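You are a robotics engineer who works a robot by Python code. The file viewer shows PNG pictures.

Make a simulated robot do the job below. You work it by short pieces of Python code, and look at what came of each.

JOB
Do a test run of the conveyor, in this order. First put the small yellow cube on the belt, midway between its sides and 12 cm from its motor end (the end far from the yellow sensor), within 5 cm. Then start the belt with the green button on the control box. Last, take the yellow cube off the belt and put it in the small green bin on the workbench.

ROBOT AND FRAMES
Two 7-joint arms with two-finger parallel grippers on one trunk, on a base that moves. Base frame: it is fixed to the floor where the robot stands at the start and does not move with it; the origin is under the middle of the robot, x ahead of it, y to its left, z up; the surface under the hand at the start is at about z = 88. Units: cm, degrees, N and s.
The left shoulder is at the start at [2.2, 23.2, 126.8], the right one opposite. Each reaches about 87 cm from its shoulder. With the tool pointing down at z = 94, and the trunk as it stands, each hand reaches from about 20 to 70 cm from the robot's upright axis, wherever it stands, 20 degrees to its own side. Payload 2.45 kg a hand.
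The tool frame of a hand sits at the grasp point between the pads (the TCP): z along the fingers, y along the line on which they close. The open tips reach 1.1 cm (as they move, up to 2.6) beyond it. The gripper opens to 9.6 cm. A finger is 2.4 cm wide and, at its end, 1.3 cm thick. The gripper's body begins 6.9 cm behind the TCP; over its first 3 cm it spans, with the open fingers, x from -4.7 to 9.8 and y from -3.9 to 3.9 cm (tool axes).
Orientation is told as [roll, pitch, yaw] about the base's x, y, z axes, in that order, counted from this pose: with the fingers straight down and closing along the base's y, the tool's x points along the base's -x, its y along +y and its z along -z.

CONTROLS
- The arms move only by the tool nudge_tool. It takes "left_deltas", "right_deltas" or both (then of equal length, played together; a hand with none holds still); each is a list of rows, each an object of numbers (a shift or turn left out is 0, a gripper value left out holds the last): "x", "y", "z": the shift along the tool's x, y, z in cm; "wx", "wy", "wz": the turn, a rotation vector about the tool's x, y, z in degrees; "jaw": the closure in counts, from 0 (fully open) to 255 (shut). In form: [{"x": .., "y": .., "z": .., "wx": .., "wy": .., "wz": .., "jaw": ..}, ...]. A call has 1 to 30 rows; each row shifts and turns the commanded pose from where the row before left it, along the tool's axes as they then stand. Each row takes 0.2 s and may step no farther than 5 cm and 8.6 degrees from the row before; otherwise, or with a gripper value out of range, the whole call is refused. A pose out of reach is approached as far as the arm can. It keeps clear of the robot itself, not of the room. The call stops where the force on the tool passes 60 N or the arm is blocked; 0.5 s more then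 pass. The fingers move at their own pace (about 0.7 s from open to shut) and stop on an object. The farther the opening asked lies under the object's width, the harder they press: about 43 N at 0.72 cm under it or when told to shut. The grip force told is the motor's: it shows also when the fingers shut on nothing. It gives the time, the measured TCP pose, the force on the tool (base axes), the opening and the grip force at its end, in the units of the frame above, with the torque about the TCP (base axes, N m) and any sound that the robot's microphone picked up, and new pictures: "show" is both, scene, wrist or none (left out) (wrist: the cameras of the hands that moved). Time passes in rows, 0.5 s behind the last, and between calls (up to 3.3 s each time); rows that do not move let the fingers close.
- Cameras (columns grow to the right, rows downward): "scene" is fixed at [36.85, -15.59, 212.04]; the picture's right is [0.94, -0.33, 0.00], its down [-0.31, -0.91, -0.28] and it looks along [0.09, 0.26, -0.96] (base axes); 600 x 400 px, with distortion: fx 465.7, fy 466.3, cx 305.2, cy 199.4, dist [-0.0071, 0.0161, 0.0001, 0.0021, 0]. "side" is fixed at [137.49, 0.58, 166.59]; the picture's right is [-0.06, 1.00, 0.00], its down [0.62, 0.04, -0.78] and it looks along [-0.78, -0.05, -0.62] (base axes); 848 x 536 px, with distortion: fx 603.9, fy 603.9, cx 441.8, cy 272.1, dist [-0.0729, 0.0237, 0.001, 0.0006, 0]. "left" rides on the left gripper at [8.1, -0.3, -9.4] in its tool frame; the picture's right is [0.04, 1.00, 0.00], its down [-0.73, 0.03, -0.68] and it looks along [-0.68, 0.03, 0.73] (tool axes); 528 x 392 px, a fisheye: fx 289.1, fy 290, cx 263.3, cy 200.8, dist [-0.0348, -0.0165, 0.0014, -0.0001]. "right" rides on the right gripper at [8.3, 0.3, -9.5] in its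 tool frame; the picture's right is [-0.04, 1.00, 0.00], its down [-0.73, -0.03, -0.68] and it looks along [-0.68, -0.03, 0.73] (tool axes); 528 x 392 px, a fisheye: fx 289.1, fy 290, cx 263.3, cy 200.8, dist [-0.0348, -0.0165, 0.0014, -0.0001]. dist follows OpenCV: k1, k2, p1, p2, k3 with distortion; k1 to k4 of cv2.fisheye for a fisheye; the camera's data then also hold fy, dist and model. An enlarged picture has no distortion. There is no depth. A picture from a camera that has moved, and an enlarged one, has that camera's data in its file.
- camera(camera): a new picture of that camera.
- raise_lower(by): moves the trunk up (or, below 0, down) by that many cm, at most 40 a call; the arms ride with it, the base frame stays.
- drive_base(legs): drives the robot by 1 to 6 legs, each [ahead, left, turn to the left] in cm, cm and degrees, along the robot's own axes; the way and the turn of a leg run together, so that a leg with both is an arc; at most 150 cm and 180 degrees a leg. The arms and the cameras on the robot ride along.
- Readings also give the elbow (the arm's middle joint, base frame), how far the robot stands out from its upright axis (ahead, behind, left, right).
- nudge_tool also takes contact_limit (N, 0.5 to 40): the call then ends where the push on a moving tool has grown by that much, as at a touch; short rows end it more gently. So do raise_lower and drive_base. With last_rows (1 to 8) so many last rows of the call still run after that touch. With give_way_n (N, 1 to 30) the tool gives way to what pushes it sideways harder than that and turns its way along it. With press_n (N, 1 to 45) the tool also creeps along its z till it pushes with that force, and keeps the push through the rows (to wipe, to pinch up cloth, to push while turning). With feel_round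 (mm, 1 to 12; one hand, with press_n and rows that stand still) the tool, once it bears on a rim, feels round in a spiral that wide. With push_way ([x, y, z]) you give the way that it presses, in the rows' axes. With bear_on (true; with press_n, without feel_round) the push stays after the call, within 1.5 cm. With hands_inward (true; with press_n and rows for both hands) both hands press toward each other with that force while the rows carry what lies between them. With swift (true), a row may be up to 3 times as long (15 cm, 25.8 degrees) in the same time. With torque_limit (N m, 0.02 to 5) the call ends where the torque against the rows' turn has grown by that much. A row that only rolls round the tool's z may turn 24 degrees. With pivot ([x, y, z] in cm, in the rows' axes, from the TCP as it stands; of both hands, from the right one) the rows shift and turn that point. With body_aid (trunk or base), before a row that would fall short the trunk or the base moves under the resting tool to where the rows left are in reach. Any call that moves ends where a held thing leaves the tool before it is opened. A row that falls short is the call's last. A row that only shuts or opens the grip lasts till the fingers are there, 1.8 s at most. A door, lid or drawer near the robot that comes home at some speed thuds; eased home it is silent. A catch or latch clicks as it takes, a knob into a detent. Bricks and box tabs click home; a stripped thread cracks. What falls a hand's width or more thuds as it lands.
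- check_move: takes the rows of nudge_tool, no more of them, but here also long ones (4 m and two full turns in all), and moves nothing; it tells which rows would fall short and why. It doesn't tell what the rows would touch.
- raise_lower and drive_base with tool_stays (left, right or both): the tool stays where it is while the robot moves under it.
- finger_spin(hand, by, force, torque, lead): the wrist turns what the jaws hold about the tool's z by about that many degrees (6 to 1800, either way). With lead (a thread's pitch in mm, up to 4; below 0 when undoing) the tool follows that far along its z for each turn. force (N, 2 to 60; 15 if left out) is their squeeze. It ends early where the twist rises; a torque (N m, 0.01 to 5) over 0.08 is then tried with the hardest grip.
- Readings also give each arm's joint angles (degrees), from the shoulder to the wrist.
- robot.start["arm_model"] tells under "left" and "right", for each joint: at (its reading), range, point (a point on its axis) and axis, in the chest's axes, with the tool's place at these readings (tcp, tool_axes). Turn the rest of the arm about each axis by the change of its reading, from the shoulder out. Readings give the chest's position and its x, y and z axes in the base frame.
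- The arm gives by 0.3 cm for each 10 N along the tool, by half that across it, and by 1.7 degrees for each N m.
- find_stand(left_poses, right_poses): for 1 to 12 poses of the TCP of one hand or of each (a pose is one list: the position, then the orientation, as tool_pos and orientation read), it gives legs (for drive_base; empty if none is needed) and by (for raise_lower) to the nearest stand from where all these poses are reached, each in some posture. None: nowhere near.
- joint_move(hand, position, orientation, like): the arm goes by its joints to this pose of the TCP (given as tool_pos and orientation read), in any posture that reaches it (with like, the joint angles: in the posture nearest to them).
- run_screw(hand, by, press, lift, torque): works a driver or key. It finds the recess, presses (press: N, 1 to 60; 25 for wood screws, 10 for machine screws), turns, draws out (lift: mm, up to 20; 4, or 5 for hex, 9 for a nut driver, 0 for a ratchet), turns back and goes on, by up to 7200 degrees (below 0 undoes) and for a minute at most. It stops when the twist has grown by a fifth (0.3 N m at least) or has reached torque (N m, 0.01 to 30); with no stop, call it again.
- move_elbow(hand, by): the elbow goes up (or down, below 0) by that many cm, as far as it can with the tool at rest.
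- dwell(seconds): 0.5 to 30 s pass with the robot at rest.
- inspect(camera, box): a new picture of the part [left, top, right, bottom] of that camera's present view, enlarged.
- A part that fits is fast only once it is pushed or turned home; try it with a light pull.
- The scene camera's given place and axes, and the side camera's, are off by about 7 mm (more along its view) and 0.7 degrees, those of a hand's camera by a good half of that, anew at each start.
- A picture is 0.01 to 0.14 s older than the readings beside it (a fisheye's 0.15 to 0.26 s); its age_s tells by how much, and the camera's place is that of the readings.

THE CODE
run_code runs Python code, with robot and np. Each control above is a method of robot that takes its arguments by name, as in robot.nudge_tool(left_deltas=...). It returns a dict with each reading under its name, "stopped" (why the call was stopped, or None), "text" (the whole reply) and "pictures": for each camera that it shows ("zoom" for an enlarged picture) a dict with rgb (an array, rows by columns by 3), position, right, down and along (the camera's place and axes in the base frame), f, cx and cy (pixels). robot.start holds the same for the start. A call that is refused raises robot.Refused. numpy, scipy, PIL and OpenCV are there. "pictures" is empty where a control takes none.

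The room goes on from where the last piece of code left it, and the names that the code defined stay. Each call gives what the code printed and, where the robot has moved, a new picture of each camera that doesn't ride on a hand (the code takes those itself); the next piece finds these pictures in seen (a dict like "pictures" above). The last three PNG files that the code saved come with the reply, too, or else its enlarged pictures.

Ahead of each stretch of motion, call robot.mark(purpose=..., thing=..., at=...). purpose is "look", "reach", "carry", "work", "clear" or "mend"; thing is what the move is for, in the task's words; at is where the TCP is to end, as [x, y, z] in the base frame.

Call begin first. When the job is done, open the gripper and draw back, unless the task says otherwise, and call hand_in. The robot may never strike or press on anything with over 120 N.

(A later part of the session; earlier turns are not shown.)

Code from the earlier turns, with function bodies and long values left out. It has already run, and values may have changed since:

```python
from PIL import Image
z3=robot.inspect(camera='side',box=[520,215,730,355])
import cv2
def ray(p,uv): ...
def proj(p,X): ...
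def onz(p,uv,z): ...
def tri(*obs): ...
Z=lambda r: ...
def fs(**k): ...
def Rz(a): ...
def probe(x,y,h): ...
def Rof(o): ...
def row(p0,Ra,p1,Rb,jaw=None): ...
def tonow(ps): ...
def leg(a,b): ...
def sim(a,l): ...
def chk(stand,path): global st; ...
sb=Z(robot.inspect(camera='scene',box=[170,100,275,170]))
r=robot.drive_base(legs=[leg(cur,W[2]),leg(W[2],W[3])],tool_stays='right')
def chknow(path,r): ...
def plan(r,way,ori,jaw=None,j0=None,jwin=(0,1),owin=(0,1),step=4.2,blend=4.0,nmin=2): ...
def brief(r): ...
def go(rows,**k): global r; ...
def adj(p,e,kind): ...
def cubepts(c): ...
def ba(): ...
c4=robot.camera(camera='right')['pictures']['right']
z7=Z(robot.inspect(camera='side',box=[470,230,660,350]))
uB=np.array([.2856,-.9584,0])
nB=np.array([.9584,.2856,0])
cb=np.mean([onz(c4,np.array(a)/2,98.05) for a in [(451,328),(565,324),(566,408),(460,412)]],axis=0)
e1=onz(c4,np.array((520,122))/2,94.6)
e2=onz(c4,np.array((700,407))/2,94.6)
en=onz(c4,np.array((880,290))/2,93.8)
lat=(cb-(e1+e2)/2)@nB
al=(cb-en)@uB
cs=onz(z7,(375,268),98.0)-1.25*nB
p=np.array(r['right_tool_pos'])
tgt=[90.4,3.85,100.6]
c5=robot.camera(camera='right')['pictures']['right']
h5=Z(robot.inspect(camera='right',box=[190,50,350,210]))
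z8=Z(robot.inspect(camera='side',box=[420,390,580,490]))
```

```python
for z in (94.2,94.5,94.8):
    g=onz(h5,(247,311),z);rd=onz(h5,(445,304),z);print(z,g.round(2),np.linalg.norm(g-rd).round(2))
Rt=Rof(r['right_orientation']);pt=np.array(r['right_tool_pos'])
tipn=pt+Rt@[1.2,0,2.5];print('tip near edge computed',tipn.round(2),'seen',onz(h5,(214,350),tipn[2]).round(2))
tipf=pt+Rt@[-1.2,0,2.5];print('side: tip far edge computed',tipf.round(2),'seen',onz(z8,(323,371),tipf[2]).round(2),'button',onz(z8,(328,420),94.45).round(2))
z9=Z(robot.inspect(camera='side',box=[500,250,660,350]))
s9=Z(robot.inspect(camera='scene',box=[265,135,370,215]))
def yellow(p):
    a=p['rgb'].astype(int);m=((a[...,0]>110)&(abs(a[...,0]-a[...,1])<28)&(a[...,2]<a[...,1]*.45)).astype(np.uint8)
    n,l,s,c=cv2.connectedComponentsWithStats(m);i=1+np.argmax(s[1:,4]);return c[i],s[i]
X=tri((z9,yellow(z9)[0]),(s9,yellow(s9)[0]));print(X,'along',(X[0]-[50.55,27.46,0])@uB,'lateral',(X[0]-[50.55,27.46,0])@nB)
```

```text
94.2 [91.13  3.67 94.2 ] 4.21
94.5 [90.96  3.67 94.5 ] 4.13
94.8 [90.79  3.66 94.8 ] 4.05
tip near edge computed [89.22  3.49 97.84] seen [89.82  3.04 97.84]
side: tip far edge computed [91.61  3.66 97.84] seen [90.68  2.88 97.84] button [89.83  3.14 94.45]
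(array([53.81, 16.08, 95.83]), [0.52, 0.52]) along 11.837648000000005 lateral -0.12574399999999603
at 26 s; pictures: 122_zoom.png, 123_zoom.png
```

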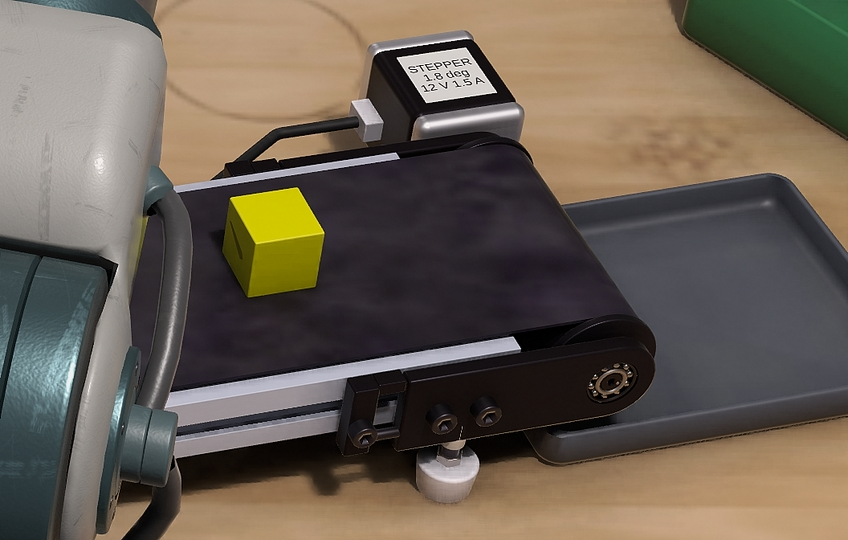

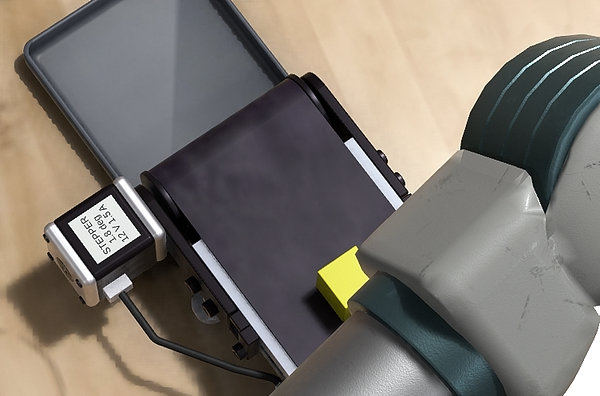

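```python
O=np.array([50.55,27.46,0]);OFF=np.array([.8,.35,0])
def track():
    q=robot.camera(camera='side');p=q['pictures']['side'];a=p['rgb'].astype(int)
    m=((a[...,0]>100)&(abs(a[...,0]-a[...,1])<25)&(a[...,2]<a[...,1]*.4)).astype(np.uint8)
    m[:270]=0;m[362:]=0;m[:,:215]=0;m[:,690:]=0
    n,l,s,c=cv2.connectedComponentsWithStats(m)
    if n<2 or s[1:,4].max()<120: return None
    X=onz(p,c[1+np.argmax(s[1:,4])],95.8);return float((X-O)@uB)-.4
a0=track();print('before',a0)
p=np.array(r['right_tool_pos']);Ra=Rof(r['right_orientation'])
zs=[99.5,98.7,98.1,97.8]+list(np.arange(97.6,95.95,-.16))
rows=[];pp=p
for i,z in enumerate(zs):
    t=min(1,(i+1)/2);q=np.array([p[0]+(90.55-p[0])*t,p[1]+(4.0-p[1])*t,z]);rows.append(row(pp,Ra,q,Ra));pp=q
rows+=[{'z':-1.0},{'z':-2.0}]
robot.mark(purpose='work',thing='green button',at=[90.55,4.0,96.7])
go(rows,contact_limit=10,last_rows=2)
a1=track();print('after',a1)
if a1 is None or a1>a0+1:
    p=np.array(r['right_tool_pos']);tgt=O+54.8*uB-.1*nB+OFF+[0,0,102]
    robot.mark(purpose='reach',thing='small yellow cube',at=list(tgt))
    rows=plan(r,[[p[0],p[1],104.5],[tgt[0],tgt[1],104.5],tgt],[0,0,16.6],jaw=85,j0=255,jwin=(.15,.8),blend=4)
    r=robot.nudge_tool(right_deltas=rows);brief(r)
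    log=[]
    for i in range(80):
        a=track();log.append(a)
        if a is None: continue
        if a>57.5 and len(log)>1 and log[-2] is not None and a-log[-2]>.2 and a<60:
            # the belt did not halt: catch the cube before the end
            robot.mark(purpose='reach',thing='small yellow cube',at=list(O+65.3*uB+OFF+[0,0,97.8]))
            r=robot.nudge_tool(right_deltas=[{'y':-4.8,'z':.5,'jaw':30},{'y':-4.2,'z':1.5},{'y':-1.5,'z':2.2},{'z':.01,'jaw':206},{},{}]);brief(r);break
        if len(log)>6 and None not in log[-6:] and abs(log[-1]-log[-6])<.08: break
    print([None if a is None else round(a,1) for a in log])
za=Z(robot.inspect(camera='side',box=[440,395,680,525]))
zb=Z(robot.inspect(camera='side',box=[230,270,390,370]))
hb=Z(robot.inspect(camera='right',box=[180,60,340,220]))
```

```text
before 12.001229235923512
{'stopped': None, 'time_s': 31.0, 'right_tool_pos': [90.32, 4.01, 98.42], 'right_orientation': [0.0, 0.1, 4.1], 'right_wrist_force': [0.7, 0.0, -0.3], 'right_finger_gap': 0.0, 'right_grip_force': 34.4, 'right_joint angles': [108.3, 62.2, 112.6, 50.2, 57.2, 67.6, 165.5], 'right_elbow': [60.41, 6.46, 129.6], 'robot x, y, heading': [6.44, -12.01, 93.8]}
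["right joints allow a turn about the tool's z of: [10.0, -360.0]", 'a touch in row 16; it went on from row 17', 'heard: click']
after None
{'stopped': None, 'time_s': 34.0, 'right_tool_pos': [66.75, -24.61, 101.86], 'right_orientation': [0.0, 0.0, 16.3], 'right_wrist_force': [-0.6, -0.3, -1.1], 'right_finger_gap': 6.36, 'right_grip_force': 0.0, 'right_joint angles': [142.0, 60.0, 68.7, 114.7, 77.3, 58.0, 81.5], 'right_elbow': [60.16, 1.85, 139.26], 'robot x, y, heading': [6.43, -12.01, 93.8]}
["right joints allow a turn about the tool's z of: [90.0, -260.0]"]
[46.6, 47.3, 47.8, 48.5, 49.4, 50.4, 51.0, 51.8, 52.5, 53.2, 54.0, 54.6, 55.1, 55.1, 55.1, 55.1, 55.1, 55.1]
at 35 s; pictures: scene, side, 147_zoom.png, 148_zoom.png, 149_zoom.png
```

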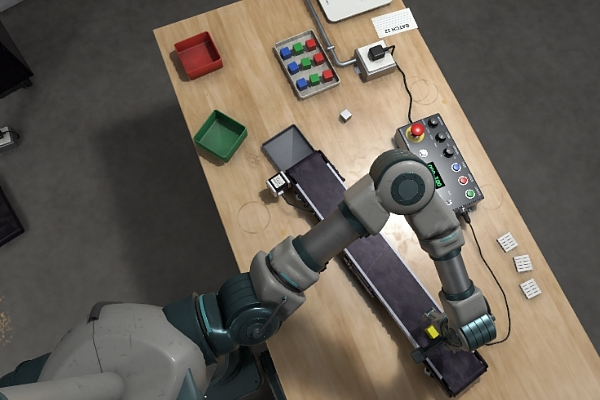

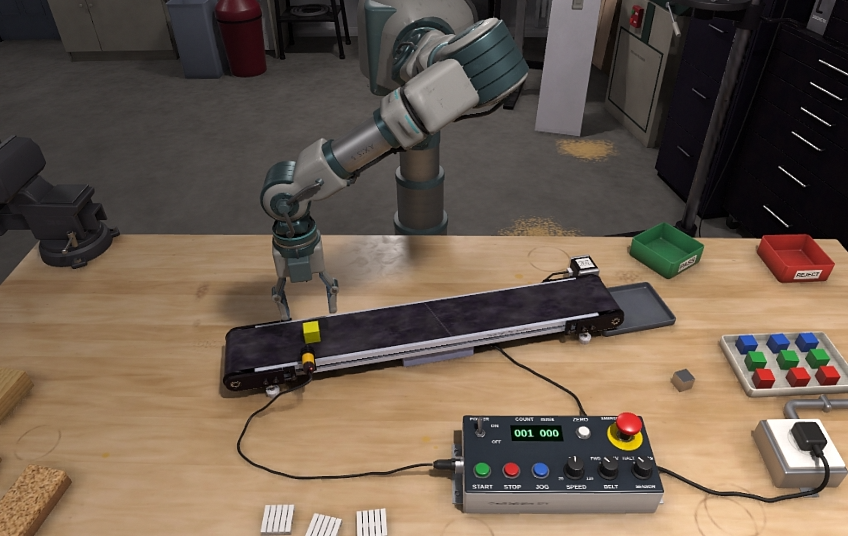

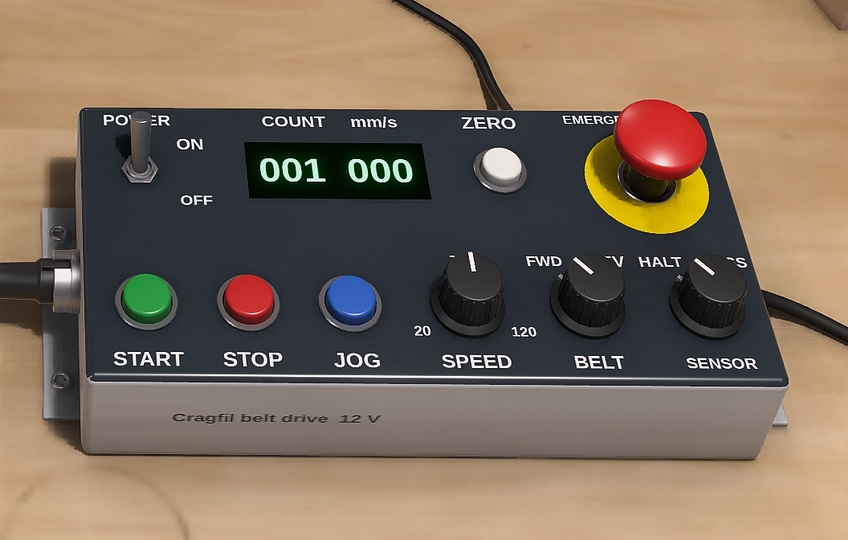

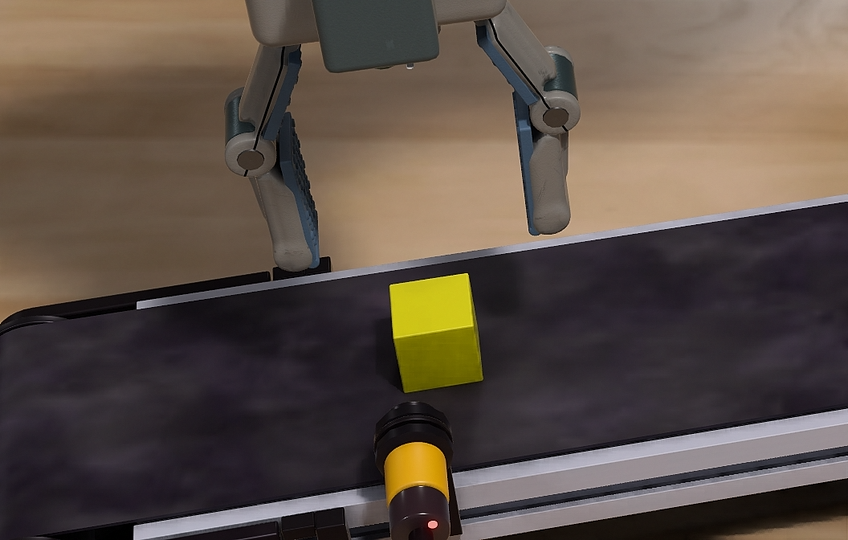

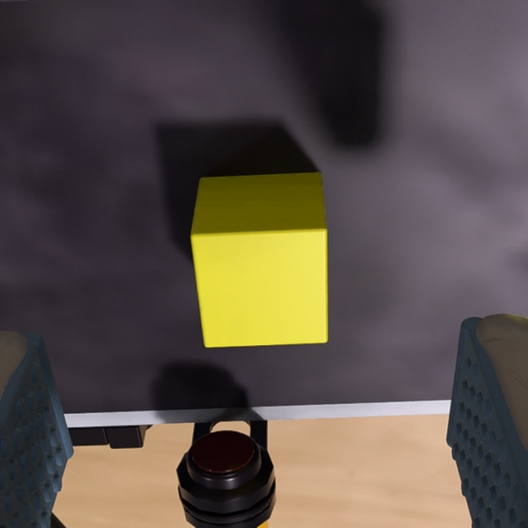

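```python
a=track();print(a);assert abs(a-55.1)<.3
C=np.array([onz(hb,u,97) for u in [(191,235),(328,228),(328,343),(204,348)]]);c=C.mean(0);print(C.round(2),c)
d=(C[2]+C[3]-C[0]-C[1]);print('yaw',np.degrees(np.arctan2(d[1],d[0])))
tgt=[c[0]-.35,c[1]+.35,97.7];print(tgt)
assert np.hypot(tgt[0]-66.9,tgt[1]+24.9)<.8
robot.mark(purpose='reach',thing='small yellow cube',at=tgt)
go(plan(r,[[tgt[0],tgt[1],99.8],tgt],[0,0,16.5],step=1.8,blend=1.2)+[{'jaw':206}])
h6=Z(robot.inspect(camera='right',box=[180,90,340,250]))
zc_=Z(robot.inspect(camera='side',box=[230,270,390,370]))
Bc=np.array([32.0,42.35,0])+OFF;print(Bc)
for yw in (85,105,129):
    pp=[[tgt[0],tgt[1],104,0,0,16.5],[64,0,104,0,0,16.5+(yw-16.5)*.3],[52,27,104,0,0,16.5+(yw-16.5)*.68],[Bc[0],Bc[1],103,0,0,yw],[Bc[0],Bc[1],91.3,0,0,yw],[Bc[0],Bc[1],110,0,0,yw]]
    print(yw,chknow(pp,r))
```

```text
55.146953795272985
[[ 66.4  -26.31  97.  ]
 [ 65.66 -23.88  97.  ]
 [ 68.1  -23.17  97.  ]
 [ 68.82 -25.61  97.  ]] [ 67.24526662 -24.74548002  97.        ]
yaw 16.161173872251805
[np.float64(66.89526662335987), np.float64(-24.39548002260162), 97.7]
{'stopped': None, 'time_s': 37.7, 'right_tool_pos': [66.98, -24.28, 97.85], 'right_orientation': [0.2, 0.1, 16.5], 'right_wrist_force': [-0.5, 0.7, -0.2], 'right_finger_gap': 2.52, 'right_grip_force': 29.9, 'right_joint angles': [143.3, 63.6, 73.1, 113.1, 80.8, 53.2, 79.8], 'right_elbow': [60.96, 0.7, 137.2], 'robot x, y, heading': [6.43, -12.0, 93.8]}
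["right joints allow a turn about the tool's z of: [90.0, -250.0]"]
[32.8 42.7  0. ]
85 every row is in reach
105 every row is in reach
129 every row is in reach
at 38 s; pictures: scene, side, 154_zoom.png, 155_zoom.png
```

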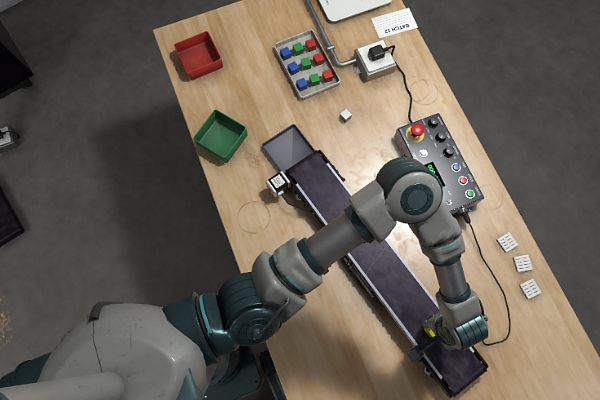

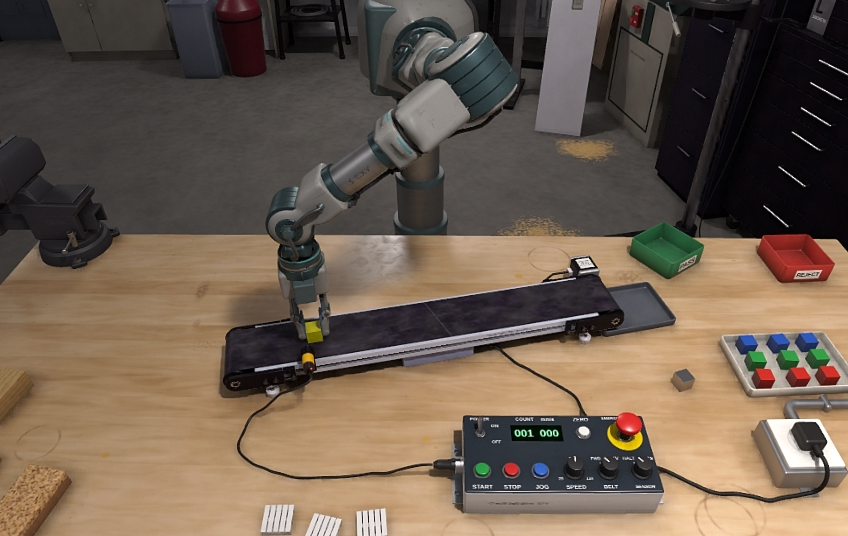

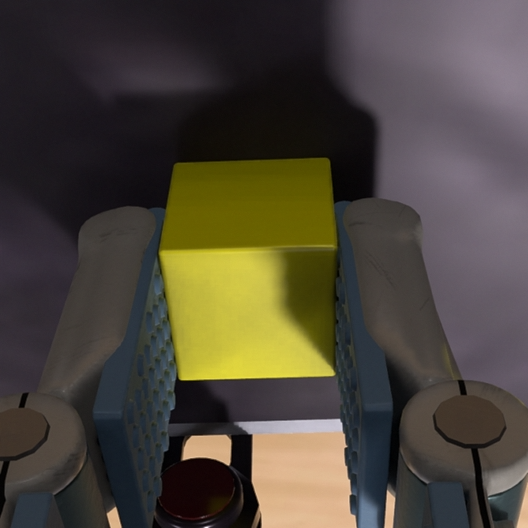

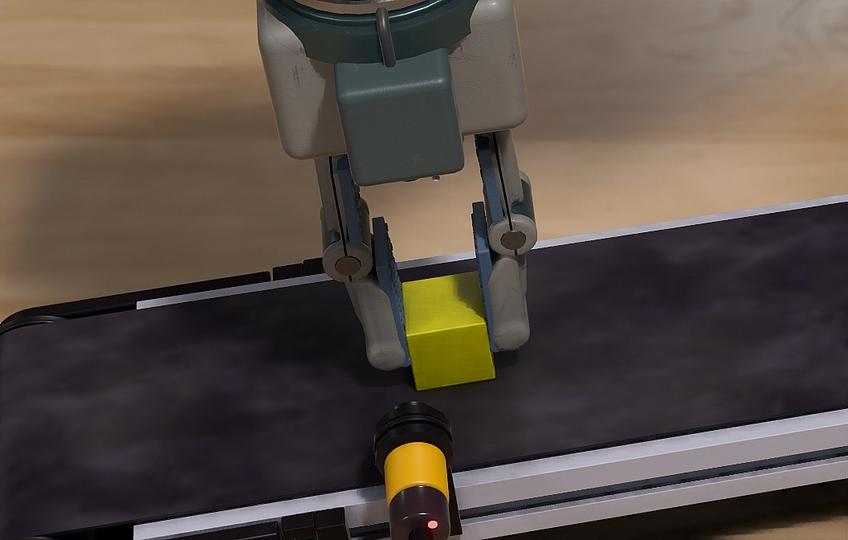

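```python
p=np.array(r['right_tool_pos'])
robot.mark(purpose='carry',thing='small yellow cube',at=[32.8,42.7,91.7])
rows=plan(r,[[p[0],p[1],104],[61,22,104],[32.8,42.7,103.5],[32.8,42.7,98.5]],[0,0,88],owin=(.06,.93),blend=[4,20,4],step=4.7);print(len(rows))
go(rows)
c7=robot.camera(camera='right')['pictures']['right'];Image.fromarray(c7['rgb']).resize((1056,784),Image.LANCZOS).save('r.png')
zd=Z(robot.inspect(camera='side',box=[590,185,750,285]));Image.fromarray(zd['rgb']).save('z5.png')
print('bin floor',tri((Z(z3),(560,90)),(sb,(158,240))),tri((Z(z3),(588,248)),(sb,(443,195))))
```

```text
22
{'stopped': None, 'time_s': 43.3, 'right_tool_pos': [32.75, 42.61, 98.4], 'right_orientation': [0.0, 0.3, 87.8], 'right_wrist_force': [0.7, 1.3, -1.0], 'right_finger_gap': 2.45, 'right_grip_force': 29.9, 'right_joint angles': [112.8, -22.4, 138.9, 88.7, 63.2, 53.6, 137.5], 'right_elbow': [16.14, 21.39, 137.13], 'robot x, y, heading': [6.43, -12.0, 93.8]}
["right joints allow a turn about the tool's z of: [30.0, -310.0]"]
bin floor (array([24.98, 43.4 , 89.24]), [0.57, 0.57]) (array([39.28, 41.57, 88.75]), [0.31, 0.31])
at 43 s; pictures: scene, side, r.png, z5.png
```

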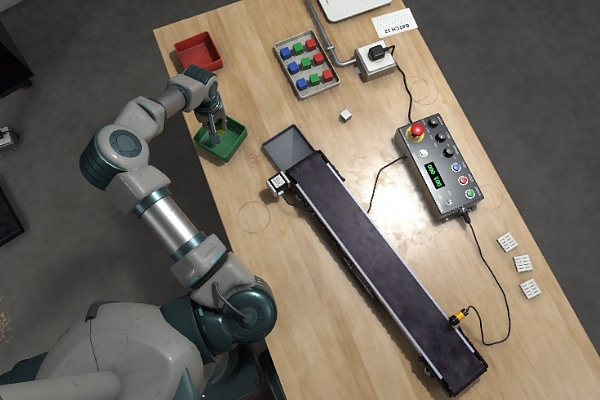

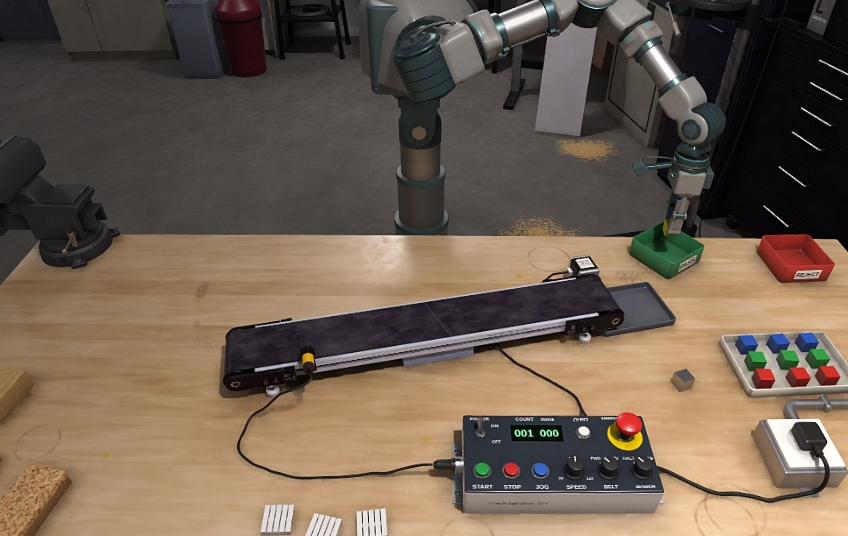

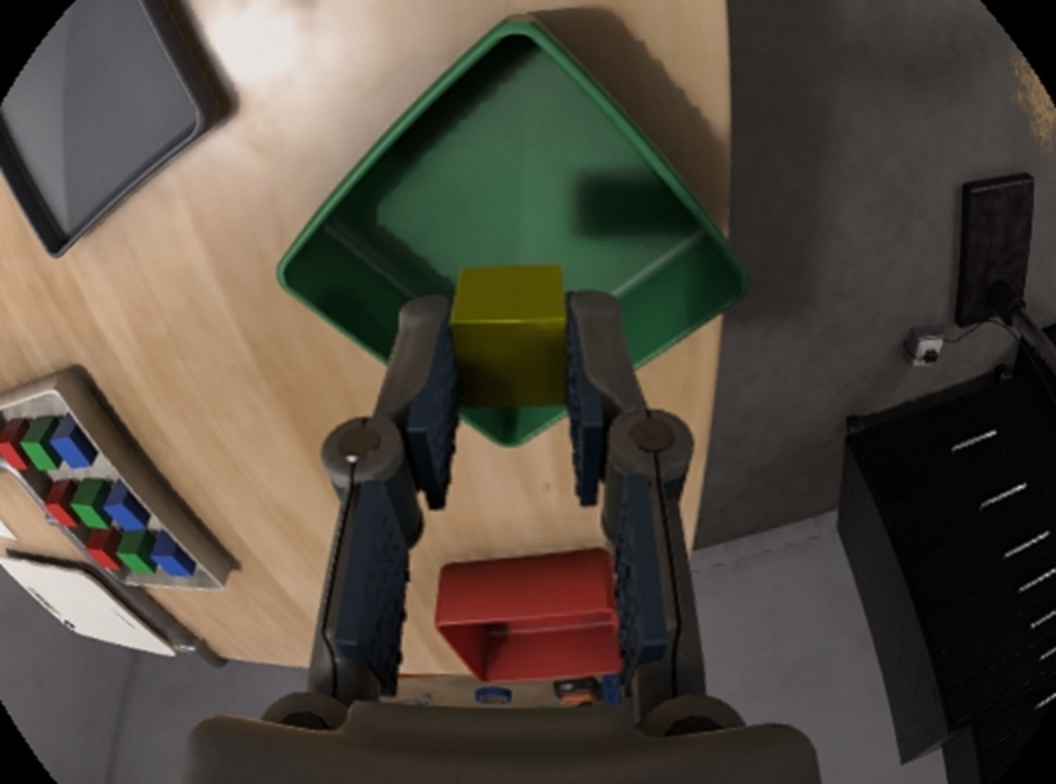

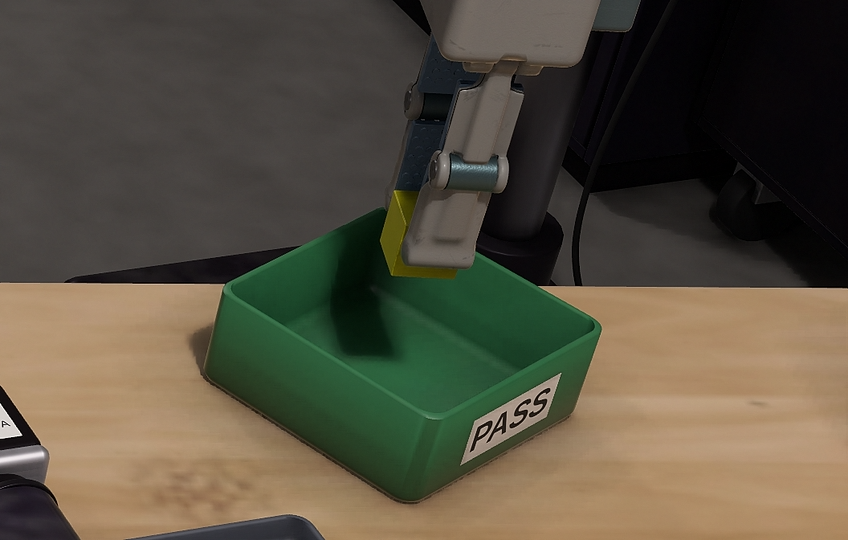

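```python
print(np.mean([onz(c7,np.array(u)/2,93.15) for u in [(518,17),(277,272),(750,280),(512,447)]],axis=0))
robot.mark(purpose='carry',thing='small yellow cube',at=[32.75,42.6,92.0])
go([{'z':1.5},{'z':2},{'z':1.3},{'z':.6}]+[{'z':.2}]*10,contact_limit=3.5)
h8=Z(robot.inspect(camera='right',box=[130,40,390,300]))
ze=Z(robot.inspect(camera='side',box=[590,185,750,285]))
```

```text
[33.23409548 42.74113221 93.15      ]
{'stopped': "stopped in row 10 (right hand): the force on the tool changed by as much as was asked; the commanded pose now lies on the row's line, as far along as the tool got", 'time_s': 47.2, 'right_tool_pos': [32.8, 42.51, 92.18], 'right_orientation': [0.0, 0.3, 87.8], 'right_wrist_force': [-0.8, 0.9, 0.9], 'right_finger_gap': 2.45, 'right_grip_force': 29.8, 'right_joint angles': [105.4, -20.5, 139.9, 85.2, 66.9, 48.8, 136.1], 'right_elbow': [17.37, 23.25, 133.05], 'robot x, y, heading': [6.43, -12.01, 93.8]}
["right joints allow a turn about the tool's z of: [30.0, -310.0]", "stopped in row 10 (right hand): the force on the tool changed by as much as was asked; the commanded pose now lies on the row's line, as far along as the tool got"]
at 47 s; pictures: scene, side, 167_zoom.png, 168_zoom.png
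```

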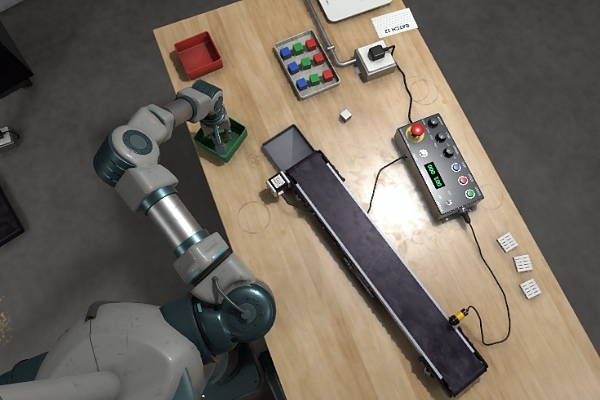

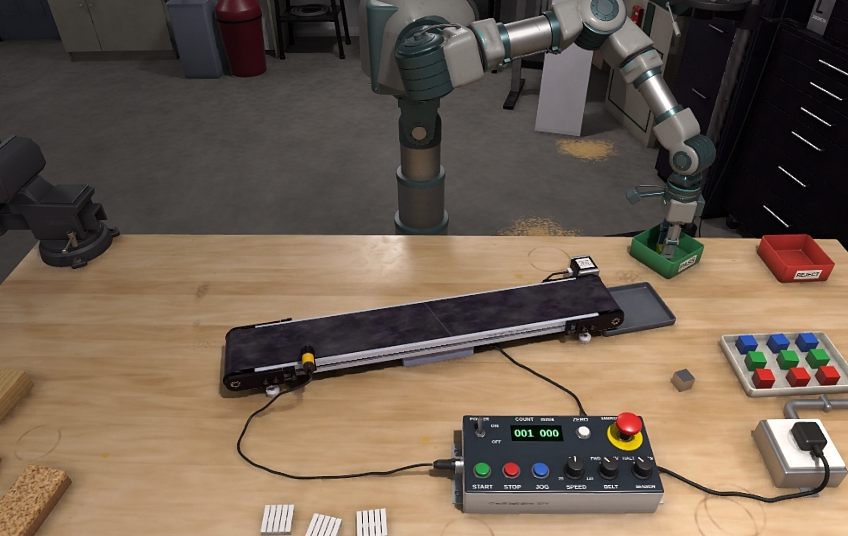

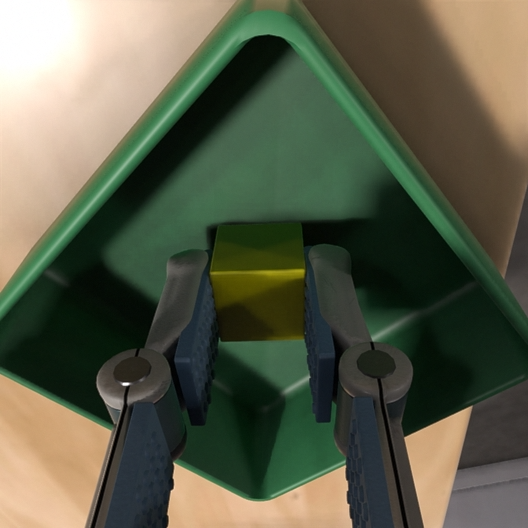

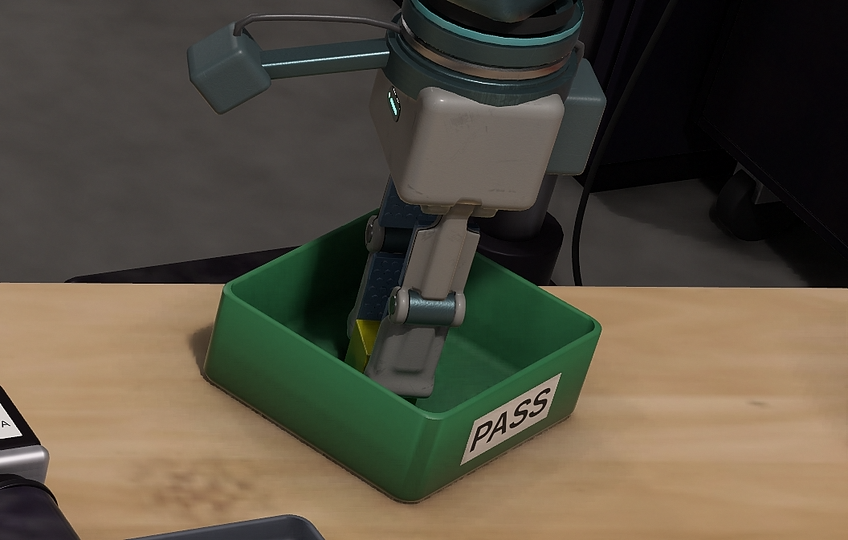

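```python
p=np.array(r['right_tool_pos']);tgt=[41,38,112]
robot.mark(purpose='clear',thing='small yellow cube',at=tgt)
go([{'jaw':140}]+plan(r,[[p[0],p[1],102],tgt],[0,0,87.8],jaw=0,j0=140,jwin=(.4,.95),blend=4,step=3.8))
c9=robot.camera(camera='right')['pictures']['right'];Image.fromarray(c9['rgb']).save('r.png')
Image.fromarray(Z(robot.inspect(camera='scene',box=[170,100,275,170]))['rgb']).save('h2.png')
Image.fromarray(Z(robot.inspect(camera='side',box=[440,395,680,525]))['rgb']).save('z5.png')
```

```text
{'stopped': None, 'time_s': 50.2, 'right_tool_pos': [40.95, 38.07, 111.91], 'right_orientation': [0.1, -0.3, 88.1], 'right_wrist_force': [0.9, 0.4, 0.6], 'right_finger_gap': 9.6, 'right_grip_force': 0.1, 'right_joint angles': [127.7, -18.8, 130.3, 98.1, 55.5, 63.4, 127.1], 'right_elbow': [18.89, 18.64, 145.17], 'robot x, y, heading': [6.43, -12.01, 93.8]}
["right joints allow a turn about the tool's z of: [50.0, -310.0]"]
at 50 s; pictures: scene, side, r.png, h2.png, z5.png
```

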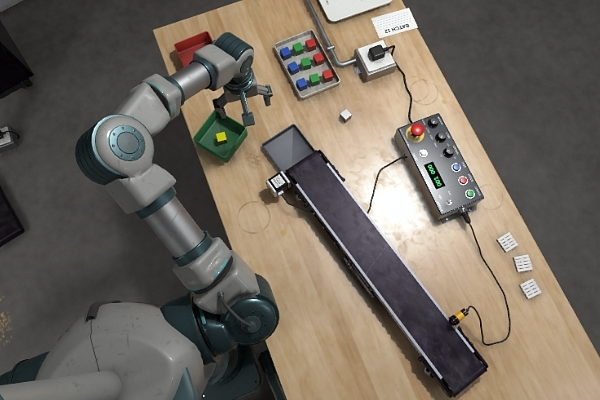

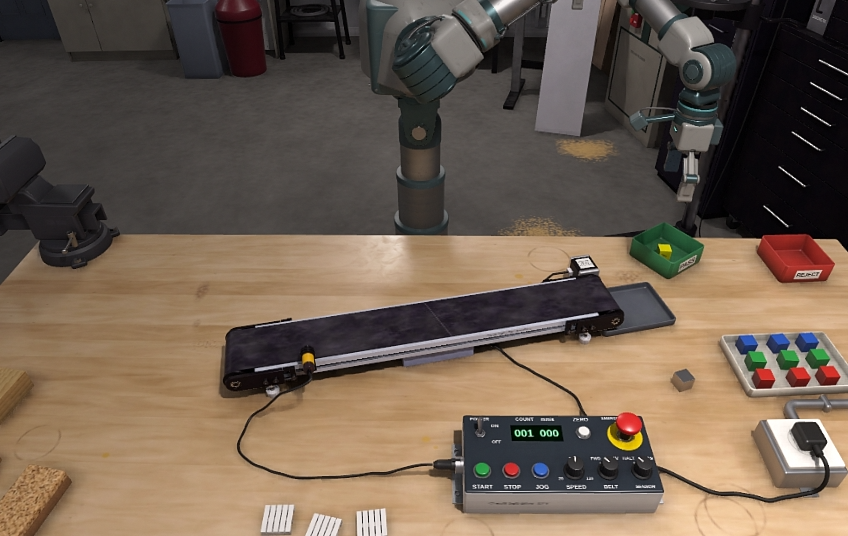

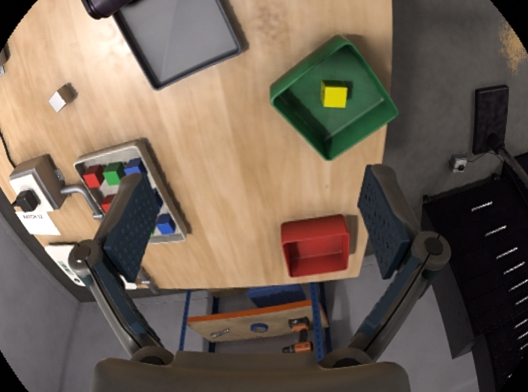

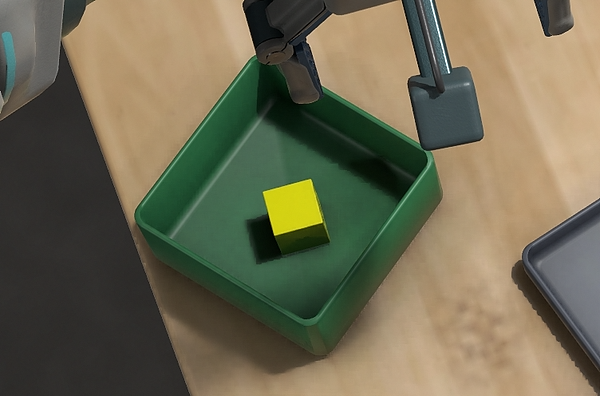

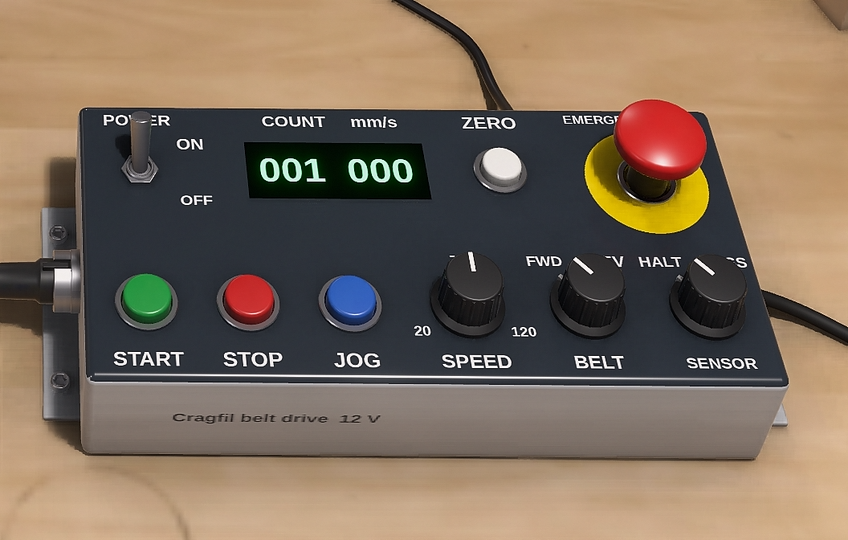

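Request:
hand_in()

```text
Handed in.
```

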